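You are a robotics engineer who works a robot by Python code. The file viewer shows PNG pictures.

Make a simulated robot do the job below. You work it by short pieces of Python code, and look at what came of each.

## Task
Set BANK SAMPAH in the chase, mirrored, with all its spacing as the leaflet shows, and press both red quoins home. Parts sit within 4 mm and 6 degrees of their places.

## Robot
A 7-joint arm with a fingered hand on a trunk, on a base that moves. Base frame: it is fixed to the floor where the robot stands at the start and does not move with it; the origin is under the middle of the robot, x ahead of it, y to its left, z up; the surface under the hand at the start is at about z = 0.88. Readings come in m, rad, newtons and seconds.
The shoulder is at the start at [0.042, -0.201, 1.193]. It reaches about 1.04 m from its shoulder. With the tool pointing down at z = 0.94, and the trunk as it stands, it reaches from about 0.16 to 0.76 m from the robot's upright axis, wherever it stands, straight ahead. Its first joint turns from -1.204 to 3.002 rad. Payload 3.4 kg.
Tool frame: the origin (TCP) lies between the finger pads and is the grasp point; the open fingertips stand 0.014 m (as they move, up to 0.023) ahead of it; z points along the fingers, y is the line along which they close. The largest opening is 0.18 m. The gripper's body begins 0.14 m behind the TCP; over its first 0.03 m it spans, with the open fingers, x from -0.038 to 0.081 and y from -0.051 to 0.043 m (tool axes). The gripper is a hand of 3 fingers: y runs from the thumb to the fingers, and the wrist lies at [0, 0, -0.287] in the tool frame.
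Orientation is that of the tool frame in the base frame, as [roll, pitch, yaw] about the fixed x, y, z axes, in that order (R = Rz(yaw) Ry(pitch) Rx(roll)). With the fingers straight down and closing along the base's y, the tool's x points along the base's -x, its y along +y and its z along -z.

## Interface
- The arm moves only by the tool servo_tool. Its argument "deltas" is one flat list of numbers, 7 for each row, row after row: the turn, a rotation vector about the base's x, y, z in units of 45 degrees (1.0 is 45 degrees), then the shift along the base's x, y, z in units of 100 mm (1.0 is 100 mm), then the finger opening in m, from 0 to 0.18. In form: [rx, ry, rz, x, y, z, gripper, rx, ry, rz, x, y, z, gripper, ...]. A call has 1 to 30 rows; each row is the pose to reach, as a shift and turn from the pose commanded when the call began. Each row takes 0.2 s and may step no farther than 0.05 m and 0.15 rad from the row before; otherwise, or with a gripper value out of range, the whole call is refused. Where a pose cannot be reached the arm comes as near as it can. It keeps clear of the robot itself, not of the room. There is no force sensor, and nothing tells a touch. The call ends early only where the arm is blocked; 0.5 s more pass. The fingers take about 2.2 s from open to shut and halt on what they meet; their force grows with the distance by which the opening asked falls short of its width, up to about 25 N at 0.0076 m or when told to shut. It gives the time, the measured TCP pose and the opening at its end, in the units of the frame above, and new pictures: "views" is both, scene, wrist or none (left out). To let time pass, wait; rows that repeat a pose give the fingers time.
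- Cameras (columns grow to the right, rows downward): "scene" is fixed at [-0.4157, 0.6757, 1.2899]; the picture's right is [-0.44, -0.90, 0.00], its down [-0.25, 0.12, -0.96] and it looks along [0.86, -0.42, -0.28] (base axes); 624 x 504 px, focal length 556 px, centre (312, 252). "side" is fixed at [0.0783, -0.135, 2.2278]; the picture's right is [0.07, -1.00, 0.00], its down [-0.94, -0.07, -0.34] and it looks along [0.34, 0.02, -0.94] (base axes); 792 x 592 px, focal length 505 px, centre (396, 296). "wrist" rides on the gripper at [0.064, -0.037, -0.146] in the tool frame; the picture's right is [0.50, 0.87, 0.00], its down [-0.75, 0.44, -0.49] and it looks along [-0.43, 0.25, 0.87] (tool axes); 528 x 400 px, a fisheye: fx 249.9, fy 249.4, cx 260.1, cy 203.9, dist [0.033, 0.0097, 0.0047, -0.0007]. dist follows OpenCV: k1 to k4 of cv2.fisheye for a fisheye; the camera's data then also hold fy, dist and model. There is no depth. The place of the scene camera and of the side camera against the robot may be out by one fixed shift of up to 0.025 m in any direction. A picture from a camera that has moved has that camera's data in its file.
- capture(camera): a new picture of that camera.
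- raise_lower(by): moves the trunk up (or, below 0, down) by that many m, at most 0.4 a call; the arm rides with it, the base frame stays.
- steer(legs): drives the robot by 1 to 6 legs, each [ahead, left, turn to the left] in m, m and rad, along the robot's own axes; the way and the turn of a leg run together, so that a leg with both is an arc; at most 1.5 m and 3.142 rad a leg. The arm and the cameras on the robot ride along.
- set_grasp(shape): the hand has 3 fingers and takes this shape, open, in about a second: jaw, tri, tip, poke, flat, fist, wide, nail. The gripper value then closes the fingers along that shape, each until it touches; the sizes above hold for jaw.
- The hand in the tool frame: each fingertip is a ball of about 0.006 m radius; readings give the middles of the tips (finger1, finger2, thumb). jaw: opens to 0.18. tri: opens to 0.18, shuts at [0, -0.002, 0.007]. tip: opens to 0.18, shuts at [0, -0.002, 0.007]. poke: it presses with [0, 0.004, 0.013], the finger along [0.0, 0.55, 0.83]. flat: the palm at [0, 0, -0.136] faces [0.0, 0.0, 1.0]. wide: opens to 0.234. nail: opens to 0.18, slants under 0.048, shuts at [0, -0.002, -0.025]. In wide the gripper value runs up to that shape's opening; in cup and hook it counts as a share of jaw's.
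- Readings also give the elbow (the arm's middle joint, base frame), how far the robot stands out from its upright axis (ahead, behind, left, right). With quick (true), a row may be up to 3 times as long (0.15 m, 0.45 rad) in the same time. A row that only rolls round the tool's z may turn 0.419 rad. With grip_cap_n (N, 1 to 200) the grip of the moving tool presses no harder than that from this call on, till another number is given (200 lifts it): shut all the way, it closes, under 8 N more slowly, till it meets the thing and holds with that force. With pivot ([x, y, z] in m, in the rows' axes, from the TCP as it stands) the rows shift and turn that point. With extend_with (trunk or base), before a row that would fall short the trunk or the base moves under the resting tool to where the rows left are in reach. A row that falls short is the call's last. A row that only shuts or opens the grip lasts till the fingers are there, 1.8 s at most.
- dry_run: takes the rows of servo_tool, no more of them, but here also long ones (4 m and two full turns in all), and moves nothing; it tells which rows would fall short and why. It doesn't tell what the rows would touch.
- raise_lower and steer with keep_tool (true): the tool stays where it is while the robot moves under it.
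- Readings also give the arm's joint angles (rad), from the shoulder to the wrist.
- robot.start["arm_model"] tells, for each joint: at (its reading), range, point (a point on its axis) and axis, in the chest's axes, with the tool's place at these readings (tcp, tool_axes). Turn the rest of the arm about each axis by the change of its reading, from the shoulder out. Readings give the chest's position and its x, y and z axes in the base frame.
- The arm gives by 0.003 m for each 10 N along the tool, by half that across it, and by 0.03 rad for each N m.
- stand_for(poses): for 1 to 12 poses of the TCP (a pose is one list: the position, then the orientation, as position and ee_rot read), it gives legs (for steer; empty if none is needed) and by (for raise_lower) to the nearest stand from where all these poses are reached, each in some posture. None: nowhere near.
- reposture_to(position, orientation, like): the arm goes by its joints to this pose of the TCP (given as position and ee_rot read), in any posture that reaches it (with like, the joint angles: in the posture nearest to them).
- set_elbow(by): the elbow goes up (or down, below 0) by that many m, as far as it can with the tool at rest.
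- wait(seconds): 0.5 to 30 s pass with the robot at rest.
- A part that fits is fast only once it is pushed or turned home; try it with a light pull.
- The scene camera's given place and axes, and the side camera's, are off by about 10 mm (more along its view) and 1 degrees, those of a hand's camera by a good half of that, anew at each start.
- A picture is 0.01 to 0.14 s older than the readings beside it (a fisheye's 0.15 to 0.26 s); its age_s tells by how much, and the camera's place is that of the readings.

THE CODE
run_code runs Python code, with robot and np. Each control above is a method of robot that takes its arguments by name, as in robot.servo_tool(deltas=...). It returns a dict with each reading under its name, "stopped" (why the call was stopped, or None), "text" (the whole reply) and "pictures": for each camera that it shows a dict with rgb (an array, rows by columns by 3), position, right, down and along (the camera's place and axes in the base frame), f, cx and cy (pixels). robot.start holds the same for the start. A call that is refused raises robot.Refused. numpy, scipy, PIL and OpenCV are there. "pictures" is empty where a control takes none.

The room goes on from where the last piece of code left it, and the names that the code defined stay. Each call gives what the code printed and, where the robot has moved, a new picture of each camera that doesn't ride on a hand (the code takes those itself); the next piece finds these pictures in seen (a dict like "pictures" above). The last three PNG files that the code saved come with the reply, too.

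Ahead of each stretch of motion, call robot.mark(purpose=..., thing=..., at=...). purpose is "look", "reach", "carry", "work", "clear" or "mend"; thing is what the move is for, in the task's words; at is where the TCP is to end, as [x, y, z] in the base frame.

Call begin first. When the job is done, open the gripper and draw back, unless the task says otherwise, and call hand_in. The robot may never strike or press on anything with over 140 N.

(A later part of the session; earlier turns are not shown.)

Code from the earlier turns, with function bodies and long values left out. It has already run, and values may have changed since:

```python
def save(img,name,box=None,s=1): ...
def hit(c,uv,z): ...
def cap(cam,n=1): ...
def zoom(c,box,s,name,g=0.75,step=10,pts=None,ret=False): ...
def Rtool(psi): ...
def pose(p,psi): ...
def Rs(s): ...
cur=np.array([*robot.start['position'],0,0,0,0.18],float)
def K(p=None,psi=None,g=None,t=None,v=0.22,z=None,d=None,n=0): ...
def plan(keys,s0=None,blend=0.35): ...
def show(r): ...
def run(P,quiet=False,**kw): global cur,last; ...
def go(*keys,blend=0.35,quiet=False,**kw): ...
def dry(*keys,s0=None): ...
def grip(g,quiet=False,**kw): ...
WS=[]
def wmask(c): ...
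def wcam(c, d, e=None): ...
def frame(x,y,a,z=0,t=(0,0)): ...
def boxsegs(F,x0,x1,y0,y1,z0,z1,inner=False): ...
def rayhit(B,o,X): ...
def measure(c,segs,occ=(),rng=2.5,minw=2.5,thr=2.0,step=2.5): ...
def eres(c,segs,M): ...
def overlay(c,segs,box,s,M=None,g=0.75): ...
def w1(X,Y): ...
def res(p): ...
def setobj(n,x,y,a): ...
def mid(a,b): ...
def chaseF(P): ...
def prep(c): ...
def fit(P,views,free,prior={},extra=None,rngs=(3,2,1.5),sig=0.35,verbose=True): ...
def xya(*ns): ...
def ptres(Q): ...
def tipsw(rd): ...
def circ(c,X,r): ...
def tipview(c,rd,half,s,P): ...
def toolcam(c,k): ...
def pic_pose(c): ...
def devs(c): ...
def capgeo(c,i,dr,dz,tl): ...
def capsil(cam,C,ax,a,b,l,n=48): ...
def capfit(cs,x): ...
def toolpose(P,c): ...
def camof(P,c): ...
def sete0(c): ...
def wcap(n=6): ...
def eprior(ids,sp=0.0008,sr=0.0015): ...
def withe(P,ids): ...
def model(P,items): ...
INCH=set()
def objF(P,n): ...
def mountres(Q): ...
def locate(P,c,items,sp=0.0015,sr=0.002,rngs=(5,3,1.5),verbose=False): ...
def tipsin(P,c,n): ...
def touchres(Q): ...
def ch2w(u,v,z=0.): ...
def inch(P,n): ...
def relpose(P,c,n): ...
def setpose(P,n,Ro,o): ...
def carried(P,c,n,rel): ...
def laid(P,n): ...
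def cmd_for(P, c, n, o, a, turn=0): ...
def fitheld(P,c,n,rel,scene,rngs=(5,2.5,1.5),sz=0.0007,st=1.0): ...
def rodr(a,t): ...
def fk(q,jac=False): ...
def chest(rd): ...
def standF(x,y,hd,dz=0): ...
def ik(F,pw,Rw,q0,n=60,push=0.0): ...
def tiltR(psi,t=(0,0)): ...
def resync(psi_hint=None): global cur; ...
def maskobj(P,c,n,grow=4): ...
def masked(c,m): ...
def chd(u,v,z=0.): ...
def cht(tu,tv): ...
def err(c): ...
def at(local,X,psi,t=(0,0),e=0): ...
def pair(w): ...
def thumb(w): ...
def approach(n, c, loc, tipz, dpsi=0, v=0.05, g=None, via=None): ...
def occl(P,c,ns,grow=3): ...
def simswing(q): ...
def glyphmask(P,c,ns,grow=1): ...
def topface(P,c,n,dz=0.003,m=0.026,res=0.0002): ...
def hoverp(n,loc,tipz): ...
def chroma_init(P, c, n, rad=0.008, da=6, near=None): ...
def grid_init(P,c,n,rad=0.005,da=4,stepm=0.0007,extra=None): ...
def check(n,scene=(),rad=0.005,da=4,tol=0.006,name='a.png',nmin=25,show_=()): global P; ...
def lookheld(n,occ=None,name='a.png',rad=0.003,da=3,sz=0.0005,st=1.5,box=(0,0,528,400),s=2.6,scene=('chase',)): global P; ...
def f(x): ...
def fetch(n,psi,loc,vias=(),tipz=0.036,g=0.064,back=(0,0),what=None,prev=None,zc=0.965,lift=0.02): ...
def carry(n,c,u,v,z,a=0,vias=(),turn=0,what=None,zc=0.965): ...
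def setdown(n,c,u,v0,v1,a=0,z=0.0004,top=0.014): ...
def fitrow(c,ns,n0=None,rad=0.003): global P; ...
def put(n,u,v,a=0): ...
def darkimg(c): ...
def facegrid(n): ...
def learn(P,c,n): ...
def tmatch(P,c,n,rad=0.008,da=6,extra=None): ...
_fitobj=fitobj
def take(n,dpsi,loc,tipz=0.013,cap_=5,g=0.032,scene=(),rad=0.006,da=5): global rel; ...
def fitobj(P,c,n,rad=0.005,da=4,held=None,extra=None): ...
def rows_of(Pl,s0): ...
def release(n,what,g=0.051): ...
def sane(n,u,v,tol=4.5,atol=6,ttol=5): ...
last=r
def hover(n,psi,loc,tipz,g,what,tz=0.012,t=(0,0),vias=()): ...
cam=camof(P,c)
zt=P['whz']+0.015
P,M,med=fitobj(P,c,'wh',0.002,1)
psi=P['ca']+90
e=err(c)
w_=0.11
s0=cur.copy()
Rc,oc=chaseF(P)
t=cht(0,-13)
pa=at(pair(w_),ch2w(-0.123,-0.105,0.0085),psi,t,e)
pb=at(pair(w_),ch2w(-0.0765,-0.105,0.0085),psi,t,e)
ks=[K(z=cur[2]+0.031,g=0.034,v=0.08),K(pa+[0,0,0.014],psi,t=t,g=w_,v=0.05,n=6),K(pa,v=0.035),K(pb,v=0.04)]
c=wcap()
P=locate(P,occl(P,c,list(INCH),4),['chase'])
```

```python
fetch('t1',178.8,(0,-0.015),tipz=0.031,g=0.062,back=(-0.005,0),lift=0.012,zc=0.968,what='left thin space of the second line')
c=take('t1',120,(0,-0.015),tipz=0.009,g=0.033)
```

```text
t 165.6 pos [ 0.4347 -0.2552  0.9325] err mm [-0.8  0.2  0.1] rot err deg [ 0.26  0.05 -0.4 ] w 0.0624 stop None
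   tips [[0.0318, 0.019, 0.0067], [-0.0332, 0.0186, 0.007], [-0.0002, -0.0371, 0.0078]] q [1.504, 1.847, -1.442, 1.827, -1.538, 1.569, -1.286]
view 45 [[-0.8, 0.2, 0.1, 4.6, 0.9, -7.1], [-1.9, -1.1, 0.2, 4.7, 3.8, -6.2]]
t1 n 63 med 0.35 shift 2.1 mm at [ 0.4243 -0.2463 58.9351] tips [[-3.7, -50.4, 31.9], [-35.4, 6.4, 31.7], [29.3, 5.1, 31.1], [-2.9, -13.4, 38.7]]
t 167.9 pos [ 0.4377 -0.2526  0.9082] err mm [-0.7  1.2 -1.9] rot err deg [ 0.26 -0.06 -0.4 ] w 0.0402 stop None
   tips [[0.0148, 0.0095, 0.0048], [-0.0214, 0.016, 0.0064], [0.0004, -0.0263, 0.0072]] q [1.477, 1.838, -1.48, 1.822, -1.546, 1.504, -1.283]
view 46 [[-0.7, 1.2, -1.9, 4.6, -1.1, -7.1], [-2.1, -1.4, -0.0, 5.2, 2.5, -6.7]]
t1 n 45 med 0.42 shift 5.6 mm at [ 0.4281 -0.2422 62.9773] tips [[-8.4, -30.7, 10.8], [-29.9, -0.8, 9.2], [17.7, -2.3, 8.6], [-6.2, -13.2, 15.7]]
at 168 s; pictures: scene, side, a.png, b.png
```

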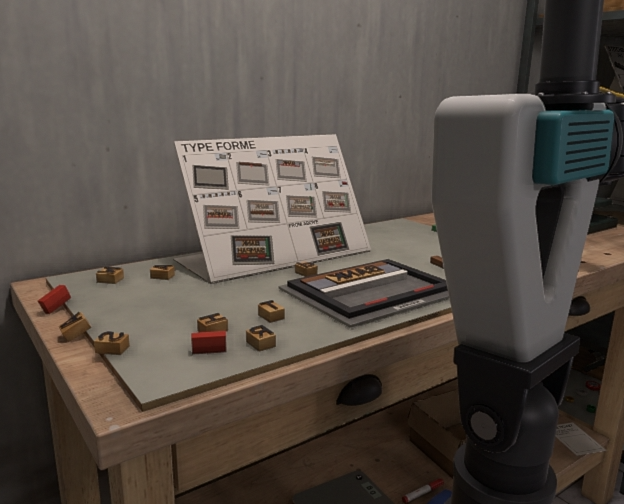

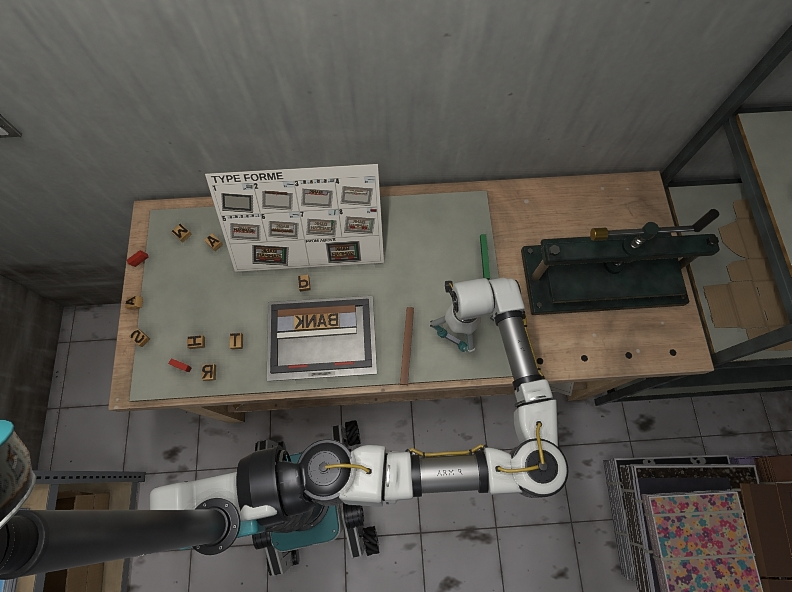

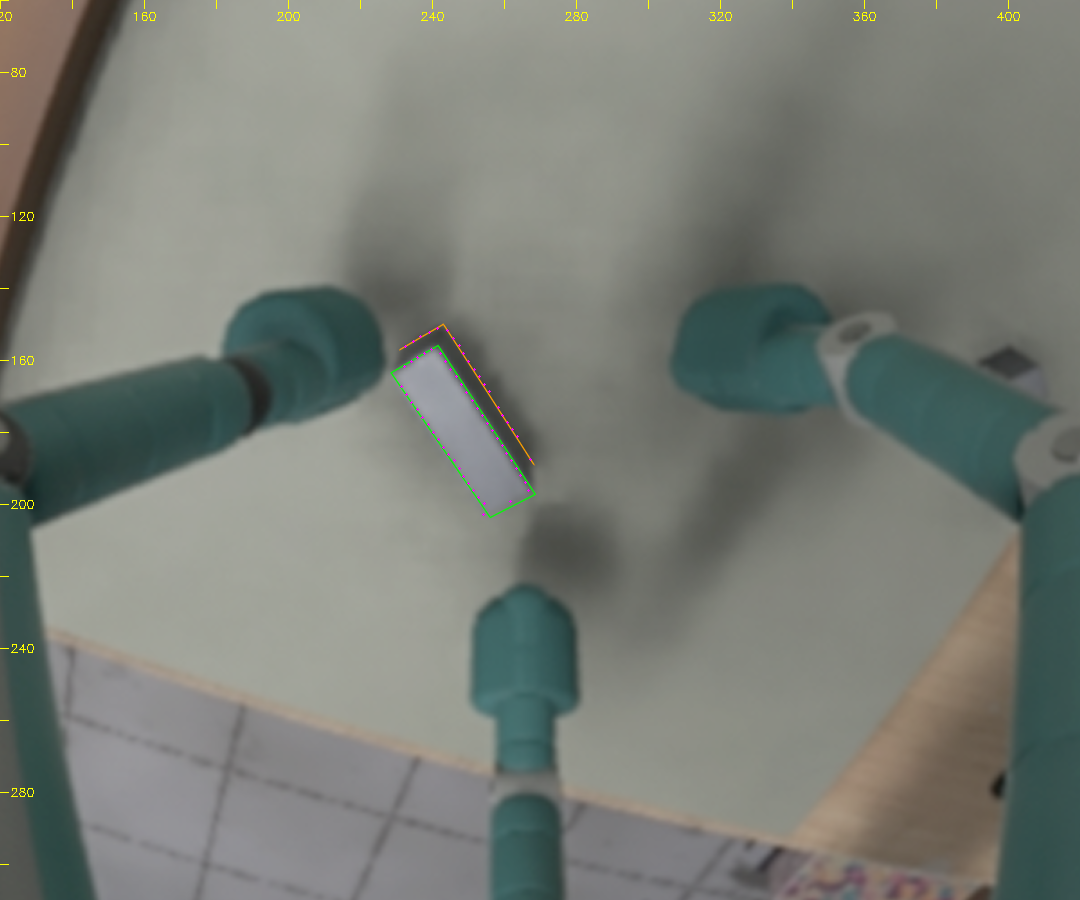

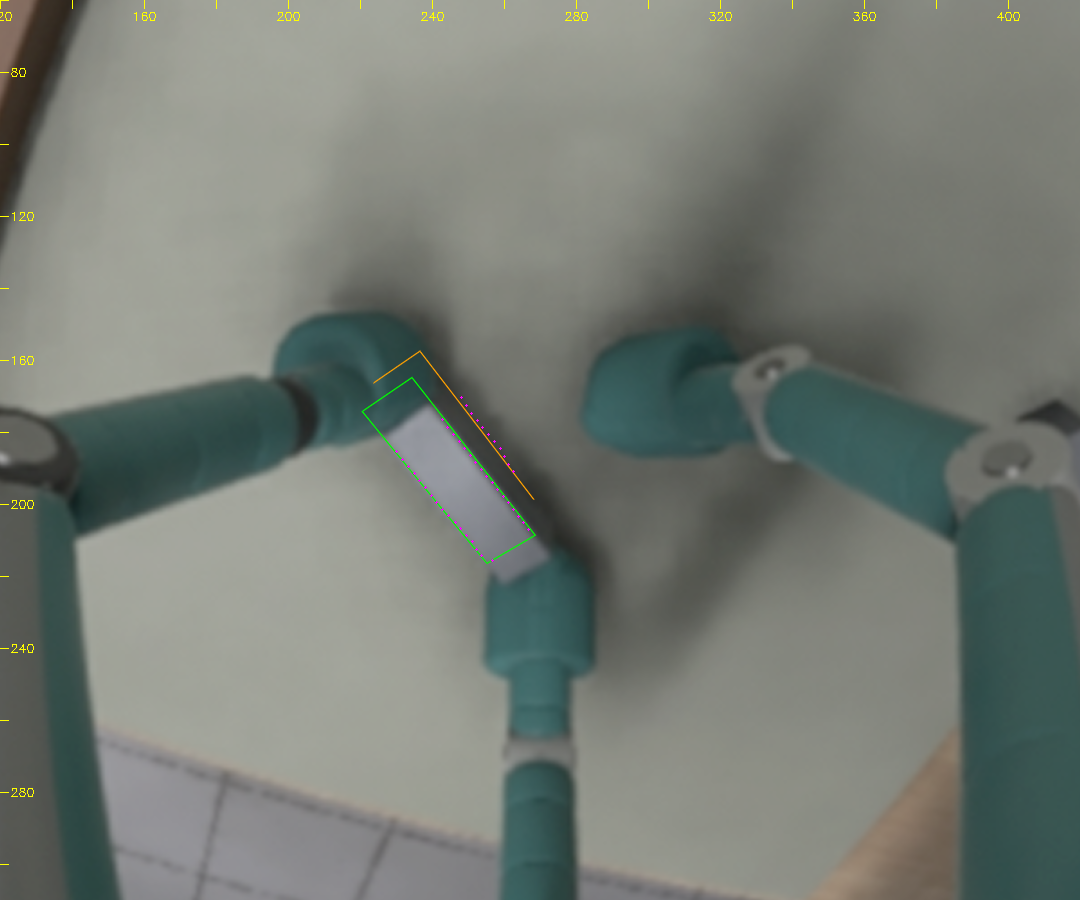

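```python
import inspect
c=WS[46]
tp=tipsin(P,c,'t1'); print(tp)
Ro,o=objF(P,'t1'); 
d=(min(tp[:3,0])+max(tp[:3,0]))/2e3; print(d)
P['t1x']+=Ro[0,0]*d; P['t1y']+=Ro[1,0]*d
print(tipsin(P,c,'t1'))
rel=relpose(P,c,'t1')
save(overlay(camof(P,c),model(P,['t1'])[0],(120,60,420,310),3.6),'a.png')
s=cap('side',4); save(s['rgb'],'b.png',s=1.5)
s2=cap('scene',4); save(s2['rgb'],'c.png',s=1.6)
```

```text
[[ -8.4 -30.7  10.8]
 [-29.9  -0.8   9.2]
 [ 17.7  -2.3   8.6]
 [ -6.2 -13.2  15.7]]
-0.0060999999999999995
[[ -2.3 -30.7  10.8]
 [-23.8  -0.8   9.2]
 [ 23.8  -2.3   8.6]
 [ -0.1 -13.2  15.7]]
at 168 s; pictures: a.png, b.png, c.png
```

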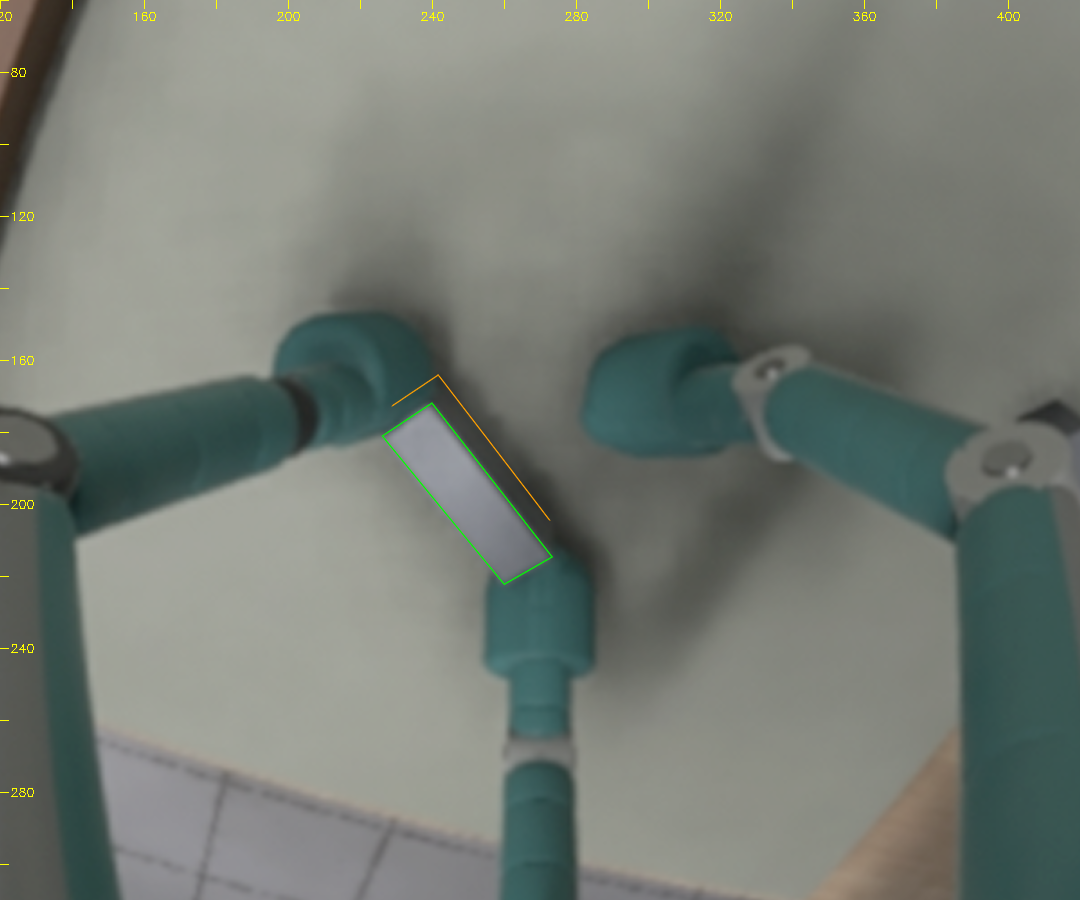

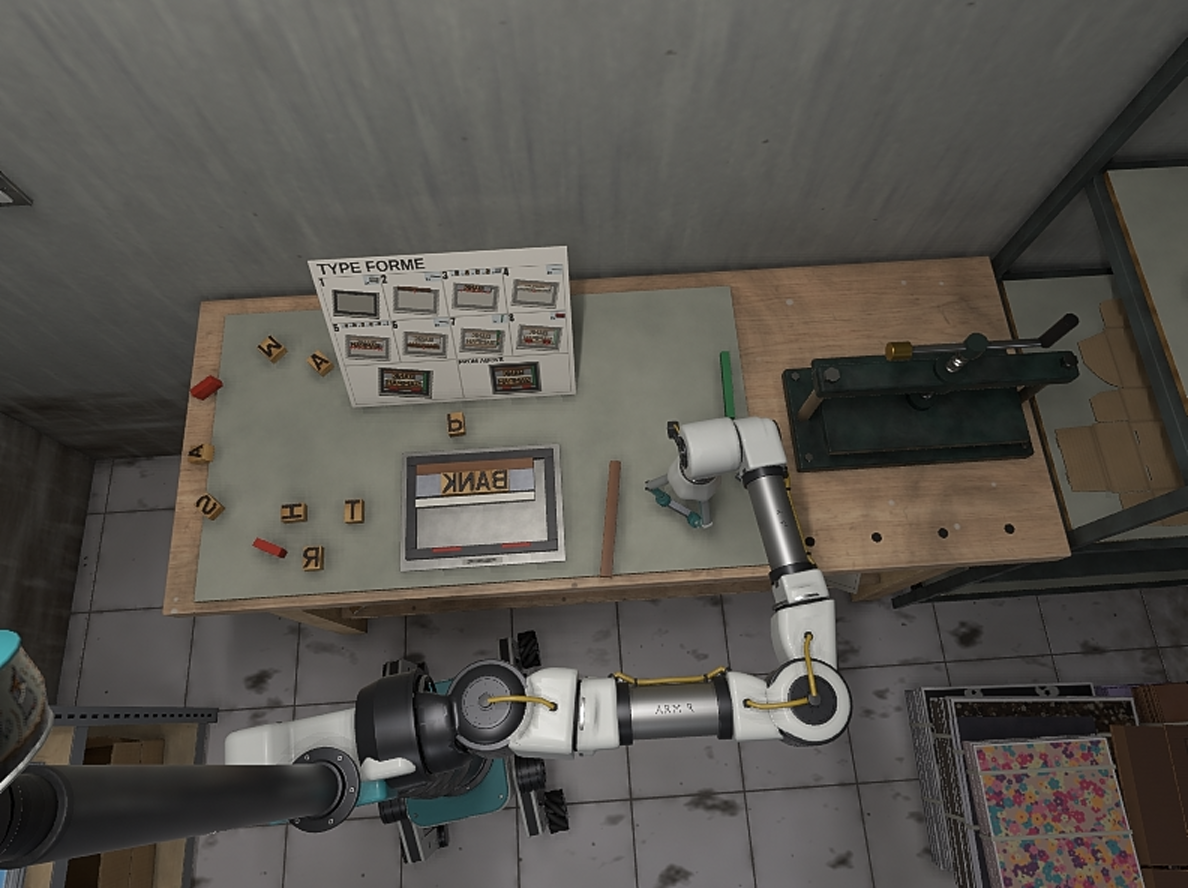

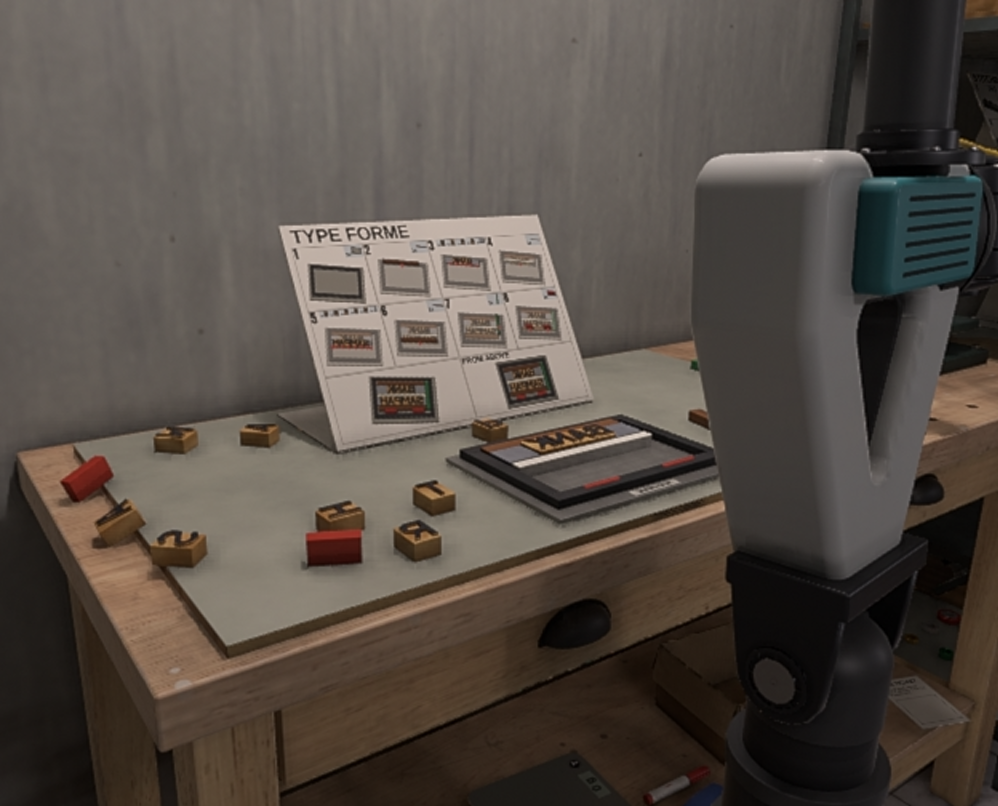

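```python
U2=-0.1135
carry('t1',c,U2,-0.010,0.024,what='thin space (left end of row 2)')
c=lookheld('t1',st=2,rad=0.002)
```

```text
t 171.5 pos [0.3617 0.1907 0.9454] err mm [ 0.7 -0.6  2.5] rot err deg [ 0.27  0.22 -0.13] w 0.0403 stop None
   tips [[0.0148, 0.0095, 0.0048], [-0.0238, 0.0153, 0.007], [0.0004, -0.0263, 0.0072]] q [1.573, 0.806, -1.412, 2.166, -1.545, 1.688, 1.051]
view 47 [[0.7, -0.6, 2.5, 4.7, 3.8, -2.3], [-1.7, 0.8, 2.2, 5.6, 2.2, -3.0]]
n 184 tool err mm/mrad [ 0.2  1.8  5.3  2.5  4.4 -5.5]
t1 n 43 med 0.12 in chase [-111.4   -7.4   29.8   -2.2] tilt [-0.9  0.8] tips [[-1.6, -31.9, 10.2], [-24.7, -0.4, 8.3], [23.4, -2.4, 8.6], [-0.1, -14.5, 15.3]]
at 172 s; pictures: scene, side, a.png
```

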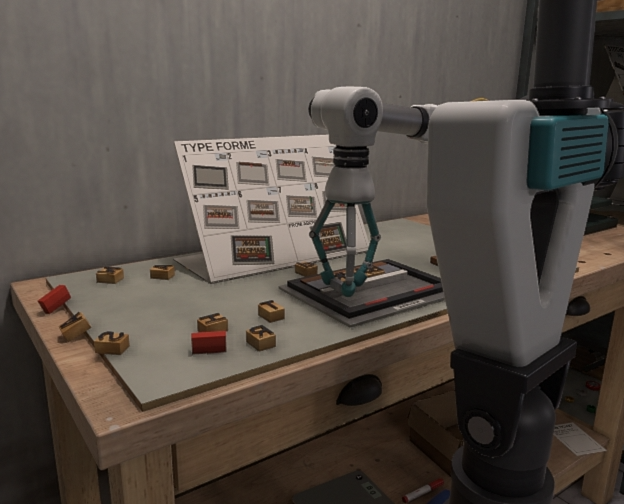

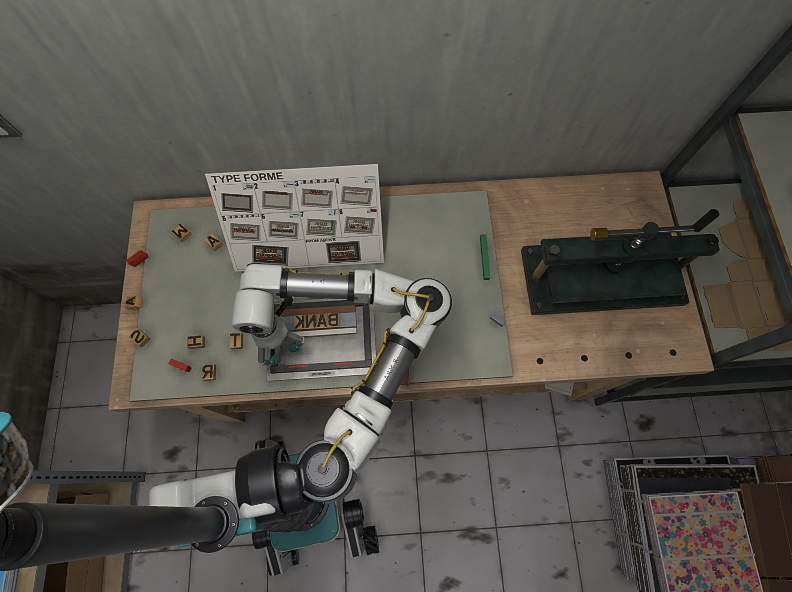

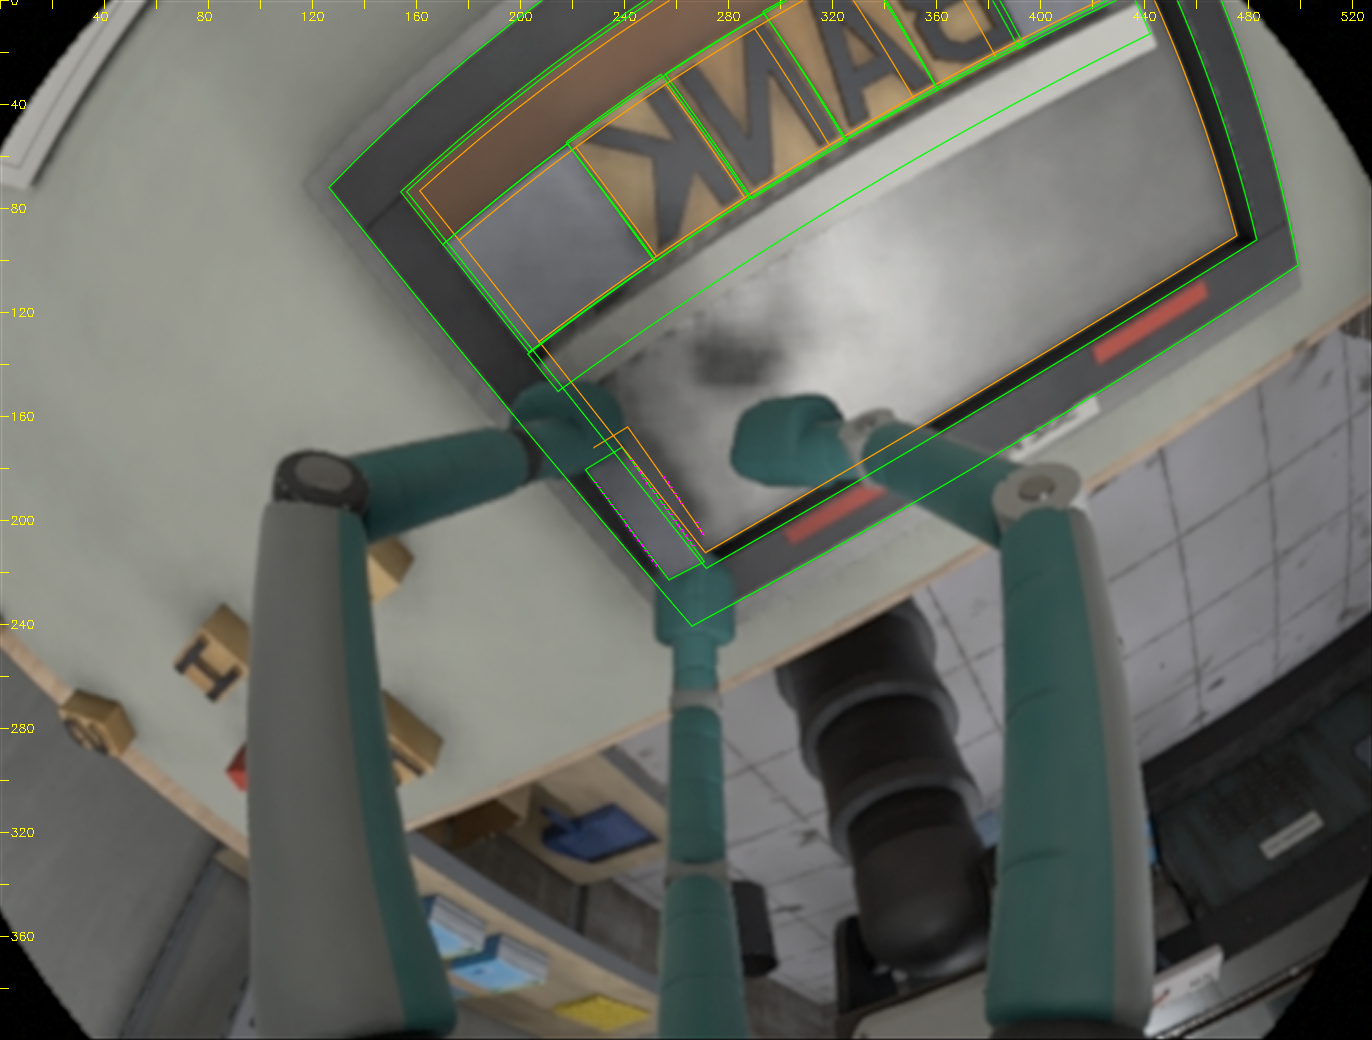

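```python
for cc in WS[26:]:
    i=cc['id']
    if 'e%d_0'%i in P: print(i,np.round(cc['cmd'][:4],3),np.round(np.array([P['e%d_%d'%(i,j)] for j in range(6)])*1e3,1),np.round(np.array(cc['e0'])*1e3,1))
```

```text
26 [0.429 0.106 0.95  9.833] [-1.8  2.6  1.8 -2.1  1.1 -2.8] [-1.3  1.  -0.3  1.5  2.2 -2. ]
27 [0.428 0.128 0.923 9.833] [-1.  -0.7 -0.1 -0.3  1.8 -2.4] [-1.1 -0.2 -0.2  0.9 -0.2 -0.9]
28 [ 0.474  0.404  0.937 54.6  ] [-1.1 -0.9  1.3 -2.7  5.2 -3.5] [-1.1 -0.9  1.3 -2.7  5.2 -3.5]
29 [ 0.474  0.403  0.913 54.6  ] [-0.2  0.2  0.5 -1.6  3.2 -3.4] [-0.2  0.2  0.5 -1.6  3.2 -3.4]
30 [  0.431   0.085   0.948 251.17 ] [-1.1 -0.6  1.1 -2.7  1.5 -2.1] [-1.  -0.6  1.7 -3.4  0.7 -0.9]
31 [  0.43    0.093   0.922 247.565] [-0.7 -1.5  0.7  4.   0.6 -0.3] [-1.4 -0.8  0.9  0.9  0.8  0.5]
32 [  0.501   0.524   0.937 272.5  ] [-1.  -1.4  1.1 -2.1  1.7  0.1] [-1.  -1.4  1.1 -2.1  1.7  0.1]
33 [  0.502   0.523   0.913 272.5  ] [-1.3  0.1  1.  -1.1  0.9 -0.1] [-1.3  0.1  1.  -1.1  0.9 -0.1]
34 [  0.436   0.056   0.948 249.147] [-3.2 -0.2  2.4 -2.1  1.3  0.1] [-2.7 -0.7  0.5 -3.4  1.2  0.2]
35 [  0.436   0.064   0.921 246.865] [-0.9 -3.3  1.3  3.2 -0.4  4.4] [-1.4 -1.2  0.5  1.3 -0.1  3.5]
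36 [  0.359  -0.387   0.933 210.2  ] [-1.5 -0.1  1.   1.6  0.7 -0.2] [-1.5 -0.1  1.   1.6  0.7 -0.2]
37 [  0.361  -0.384   0.909 180.382] [-1.2 -1.2  0.4 -0.6  2.6  0.3] [-1.2 -1.2  0.4 -0.6  2.6  0.3]
38 [  0.441   0.03    0.944 126.84 ] [-0.7 -1.4  0.1 -0.4  0.7 -0.3] [-1.9 -1.9 -0.9  1.8 -0.2  0.4]
39 [  0.439   0.036   0.919 128.178] [-1.8 -3.8  1.4 -0.8  1.1 -5.9] [-2.  -1.8  0.2  1.3  1.  -6. ]
40 [  0.742  -0.128   0.932 142.3  ] [-1.1  0.5  1.2  3.  -3.2 -1.1] [-1.1  0.5  1.2  3.  -3.2 -1.1]
41 [  0.737  -0.134   0.908 142.3  ] [-1.8 -0.4  0.8  2.4 -4.  -1.6] [-1.8 -0.4  0.8  2.4 -4.  -1.6]
42 [ 0.378  0.107  0.937 98.459] [-2.   1.3  2.4 -1.2 -1.5 -1.3] [-1.7 -0.1  1.3  2.5 -1.8 -1.1]
43 [ 0.377  0.111  0.915 99.451] [-0.8 -1.7  0.8 -0.3  0.4 -2.7] [-1.2 -1.4  0.4  3.1 -0.9 -2.2]
44 [ 0.436  0.121  0.925 97.756] [-1.5  1.9  0.8  0.7  5.6  0.8] [-1.8  0.5  0.6  4.2  4.1  2.2]
45 [  0.436  -0.255   0.932 178.8  ] [-1.3 -0.2  0.3  3.9  2.  -5.6] [-1.3 -0.2  0.3  3.9  2.  -5.6]
46 [  0.438  -0.254   0.91  178.8  ] [-1.3  0.  -0.4  4.2  0.6 -5.9] [-1.3  0.  -0.4  4.2  0.6 -5.9]
47 [  0.361   0.191   0.943 123.579] [ 0.2  1.8  5.3  2.5  4.4 -5.5] [-0.8  0.1  1.8  4.4  2.6 -2.2]
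at 172 s; pictures: none, as the robot has not moved
```

```python
rel=relpose(P,c,'t1')
setdown('t1',c,U2,-0.0100,-0.0068,z=0.0018)
c=lookheld('t1',st=2,rad=0.002)
```

```text
t 172.8 pos [0.3578 0.1915 0.9168] err mm [-1.7 -0.3  1.9] rot err deg [ 0.17 -0.13 -0.31] w 0.0403 stop None
   tips [[0.0148, 0.0095, 0.0048], [-0.023, 0.015, 0.0072], [0.0004, -0.0263, 0.0072]] q [1.524, 0.81, -1.44, 2.182, -1.607, 1.656, 1.021]
view 48 [[-1.7, -0.3, 1.9, 2.9, -2.3, -5.4], [-3.2, -1.9, 2.7, 3.0, -0.4, -6.4]]
n 163 tool err mm/mrad [-1.4 -1.2  3.9  3.6 -0.2 -8.8]
t1 n 51 med 0.18 in chase [-114.5   -9.7    0.8   -0.7] tilt [-1.   0.4] tips [[-2.1, -31.7, 9.7], [-24.9, -1.0, 7.7], [22.6, -2.0, 8.2], [-0.8, -14.3, 14.9]]
at 173 s; pictures: scene, side, a.png
```

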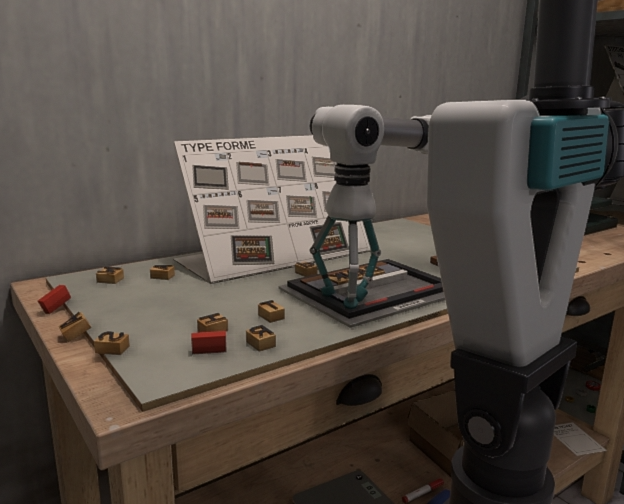

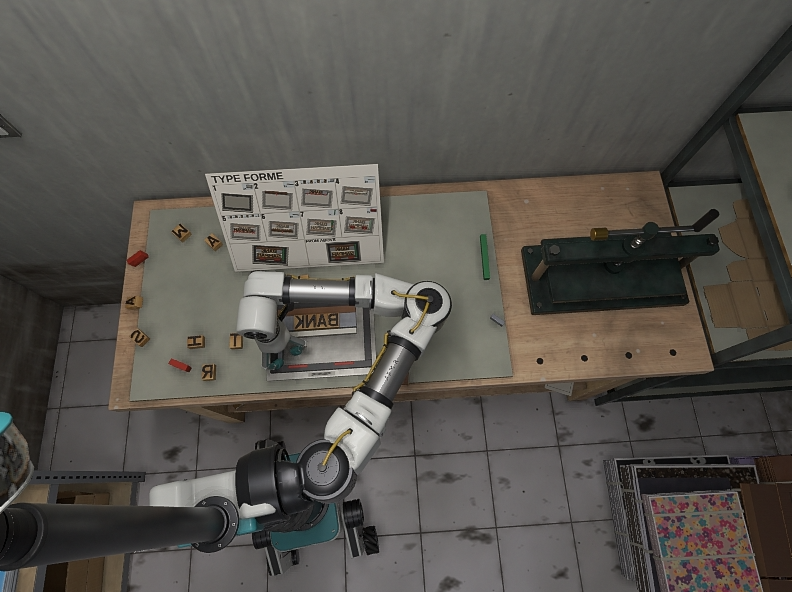

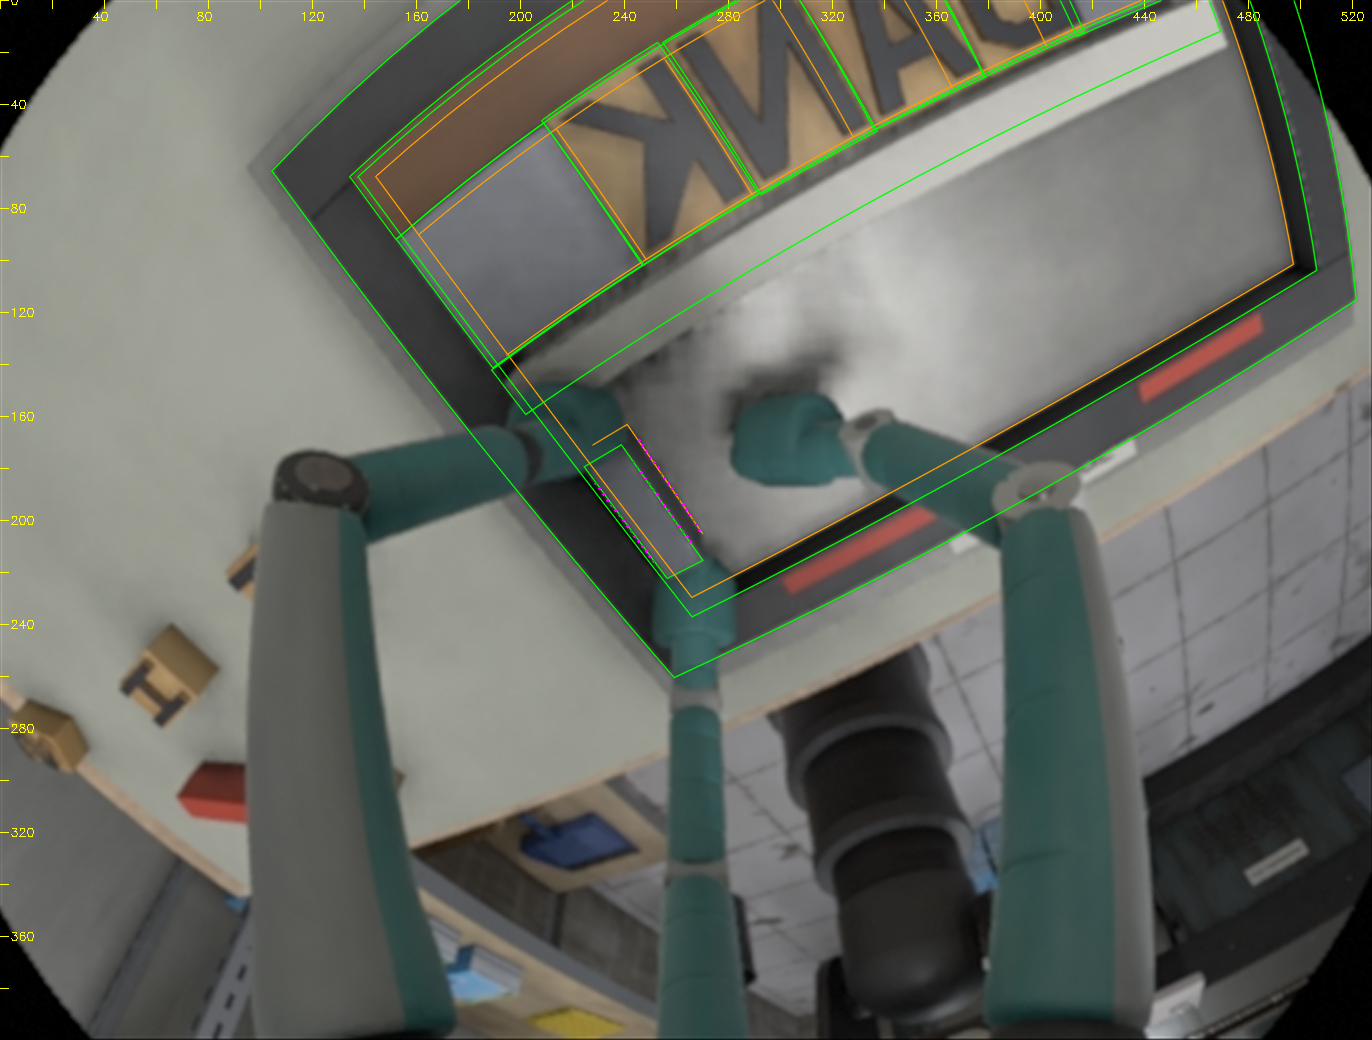

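```python
cc=camof(P,c); R_,o_=chaseF(P); print('cam in chase',(cc['position']-o_)@R_, inch(P,'wh'))
zoom(c,(170,0,490,190),4,'a.png')
c4=WS[44]; save(overlay(camof(P,c4),model(P,['wh','chase'])[0],(0,0,528,400),2.6),'b.png')
zoom(seen['side'],(250,280,390,390),8,'c.png')
```

```text
cam in chase [-0.0512 -0.0614  1.0709] [ -67.  -105.     0.     0.2]
at 173 s; pictures: a.png, b.png, c.png
```

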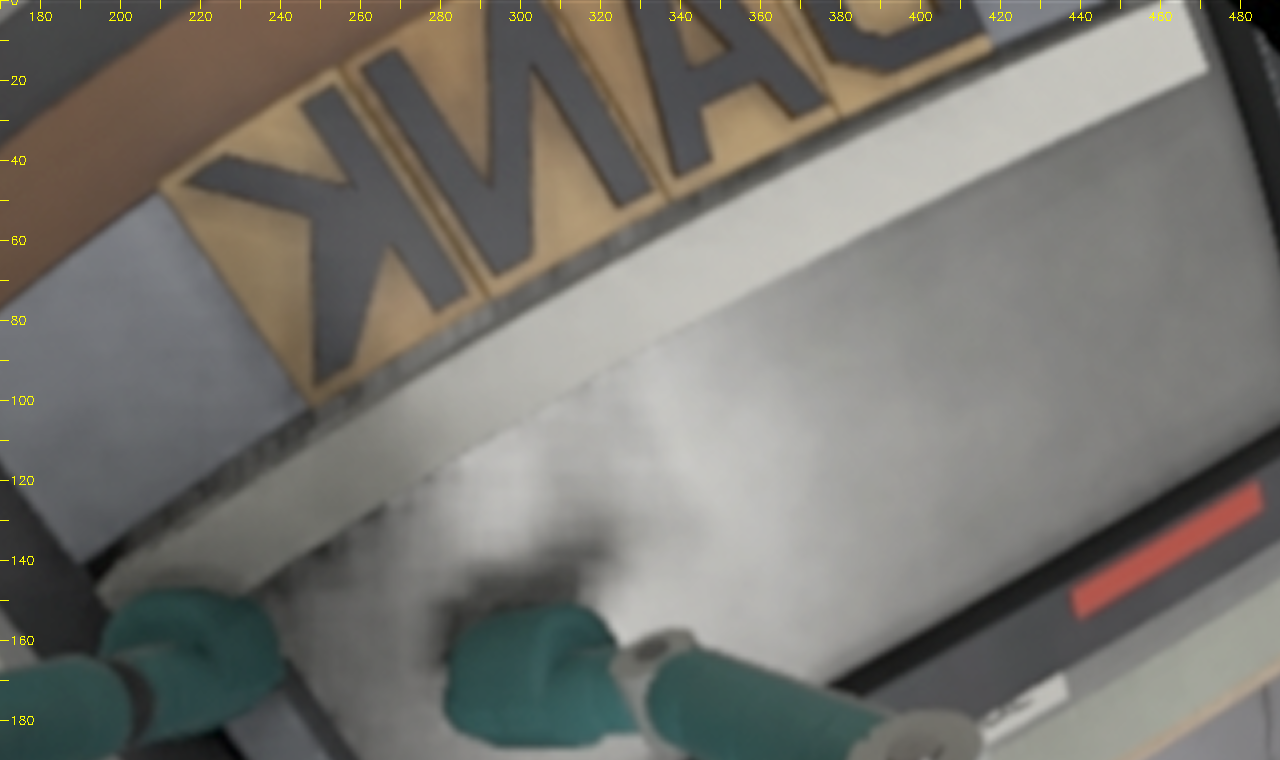

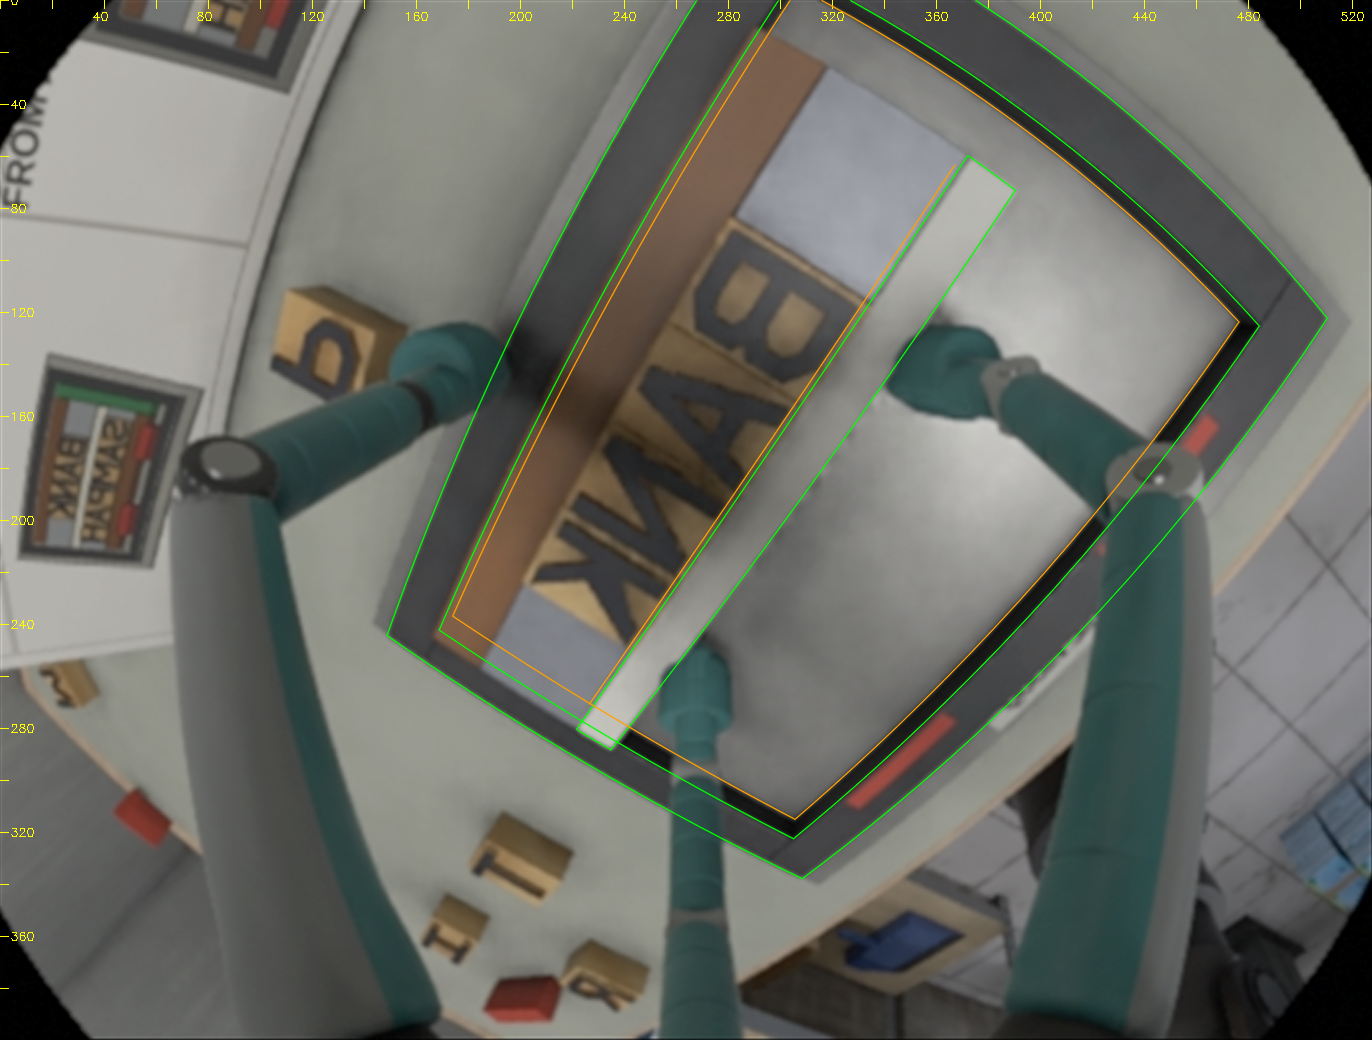

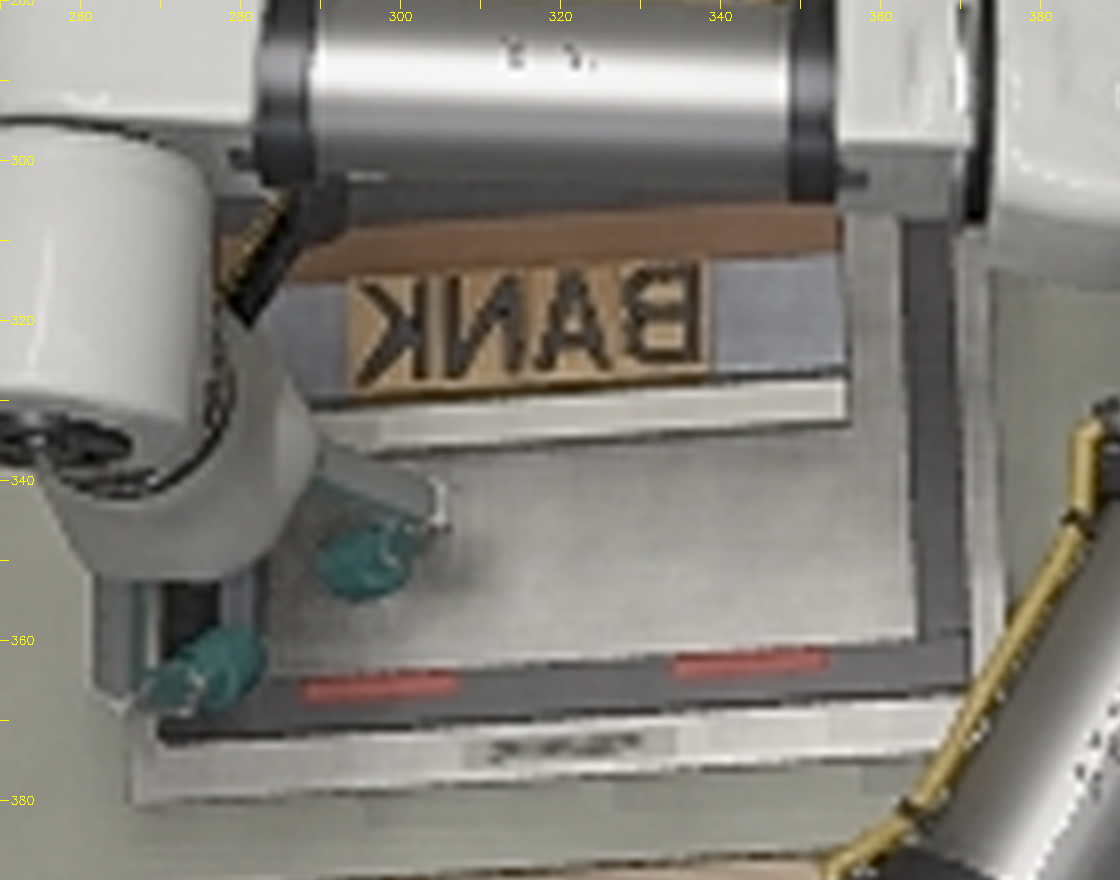

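```python
Q=dict(P); 
R_,o_=chaseF(P); Q['whx'],Q['why'],_=ch2w(-0.071,-0.105)
Q,M,med=_fitobj(Q,c,'wh',0.003,1.5); print(len(M),med,inch(Q,'wh'))
save(overlay(camof(Q,c),model(Q,['wh'])[0],(170,0,490,190),4,M),'a.png')
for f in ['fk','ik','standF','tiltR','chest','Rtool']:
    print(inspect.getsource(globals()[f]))
print(last['text'])
print([ (j['range']) for j in robot.start['arm_model']['joints']] if 'joints' in robot.start['arm_model'] else robot.start['arm_model'])
```

```text
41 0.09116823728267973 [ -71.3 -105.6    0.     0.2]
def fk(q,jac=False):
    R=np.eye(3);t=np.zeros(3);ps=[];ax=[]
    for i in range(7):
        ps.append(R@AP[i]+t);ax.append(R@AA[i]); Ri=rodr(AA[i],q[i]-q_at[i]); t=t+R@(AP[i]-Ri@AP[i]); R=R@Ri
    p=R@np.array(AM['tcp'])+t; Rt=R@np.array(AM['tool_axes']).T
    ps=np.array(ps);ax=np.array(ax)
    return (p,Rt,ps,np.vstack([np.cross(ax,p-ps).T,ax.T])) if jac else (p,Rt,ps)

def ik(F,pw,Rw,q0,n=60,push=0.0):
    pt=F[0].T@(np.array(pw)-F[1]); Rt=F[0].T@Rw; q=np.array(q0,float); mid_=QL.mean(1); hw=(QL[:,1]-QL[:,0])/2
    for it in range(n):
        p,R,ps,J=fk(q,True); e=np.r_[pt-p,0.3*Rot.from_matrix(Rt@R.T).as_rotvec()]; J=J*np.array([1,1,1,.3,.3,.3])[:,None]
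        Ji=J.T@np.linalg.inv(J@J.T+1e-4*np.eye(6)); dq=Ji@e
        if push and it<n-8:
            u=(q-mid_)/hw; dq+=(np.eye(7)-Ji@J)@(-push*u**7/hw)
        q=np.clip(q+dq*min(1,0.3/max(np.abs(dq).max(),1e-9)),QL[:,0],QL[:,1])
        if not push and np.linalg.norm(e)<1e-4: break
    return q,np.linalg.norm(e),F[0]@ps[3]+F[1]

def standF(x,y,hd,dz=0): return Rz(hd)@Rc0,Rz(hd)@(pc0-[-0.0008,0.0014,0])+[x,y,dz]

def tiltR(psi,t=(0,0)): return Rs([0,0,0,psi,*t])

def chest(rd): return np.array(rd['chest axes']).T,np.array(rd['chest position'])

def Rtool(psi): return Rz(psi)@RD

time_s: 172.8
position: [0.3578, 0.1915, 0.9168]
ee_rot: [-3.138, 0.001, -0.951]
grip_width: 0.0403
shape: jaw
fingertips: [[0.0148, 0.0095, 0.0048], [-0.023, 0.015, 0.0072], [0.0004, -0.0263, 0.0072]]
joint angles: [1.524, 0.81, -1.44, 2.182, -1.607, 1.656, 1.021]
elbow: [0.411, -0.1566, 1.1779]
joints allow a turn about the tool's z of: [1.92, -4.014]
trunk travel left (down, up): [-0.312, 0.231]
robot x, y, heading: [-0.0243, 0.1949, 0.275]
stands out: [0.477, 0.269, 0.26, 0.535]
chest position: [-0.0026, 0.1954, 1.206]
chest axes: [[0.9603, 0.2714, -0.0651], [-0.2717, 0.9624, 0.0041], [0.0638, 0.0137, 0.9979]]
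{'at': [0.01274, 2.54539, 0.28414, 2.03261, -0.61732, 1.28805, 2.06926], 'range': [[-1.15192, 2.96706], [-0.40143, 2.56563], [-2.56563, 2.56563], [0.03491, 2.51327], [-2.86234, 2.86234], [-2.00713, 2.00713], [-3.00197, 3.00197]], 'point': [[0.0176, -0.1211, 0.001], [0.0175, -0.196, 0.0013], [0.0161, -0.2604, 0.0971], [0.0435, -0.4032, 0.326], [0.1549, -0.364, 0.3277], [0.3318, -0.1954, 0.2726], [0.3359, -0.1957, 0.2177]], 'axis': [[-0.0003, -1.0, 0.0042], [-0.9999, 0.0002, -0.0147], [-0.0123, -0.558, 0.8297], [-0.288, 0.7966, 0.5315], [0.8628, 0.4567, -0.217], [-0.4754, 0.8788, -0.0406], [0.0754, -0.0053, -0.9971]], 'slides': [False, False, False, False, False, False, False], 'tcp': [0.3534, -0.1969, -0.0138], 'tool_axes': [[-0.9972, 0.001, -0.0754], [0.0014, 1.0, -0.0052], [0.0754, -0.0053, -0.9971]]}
at 173 s; pictures: a.png
```

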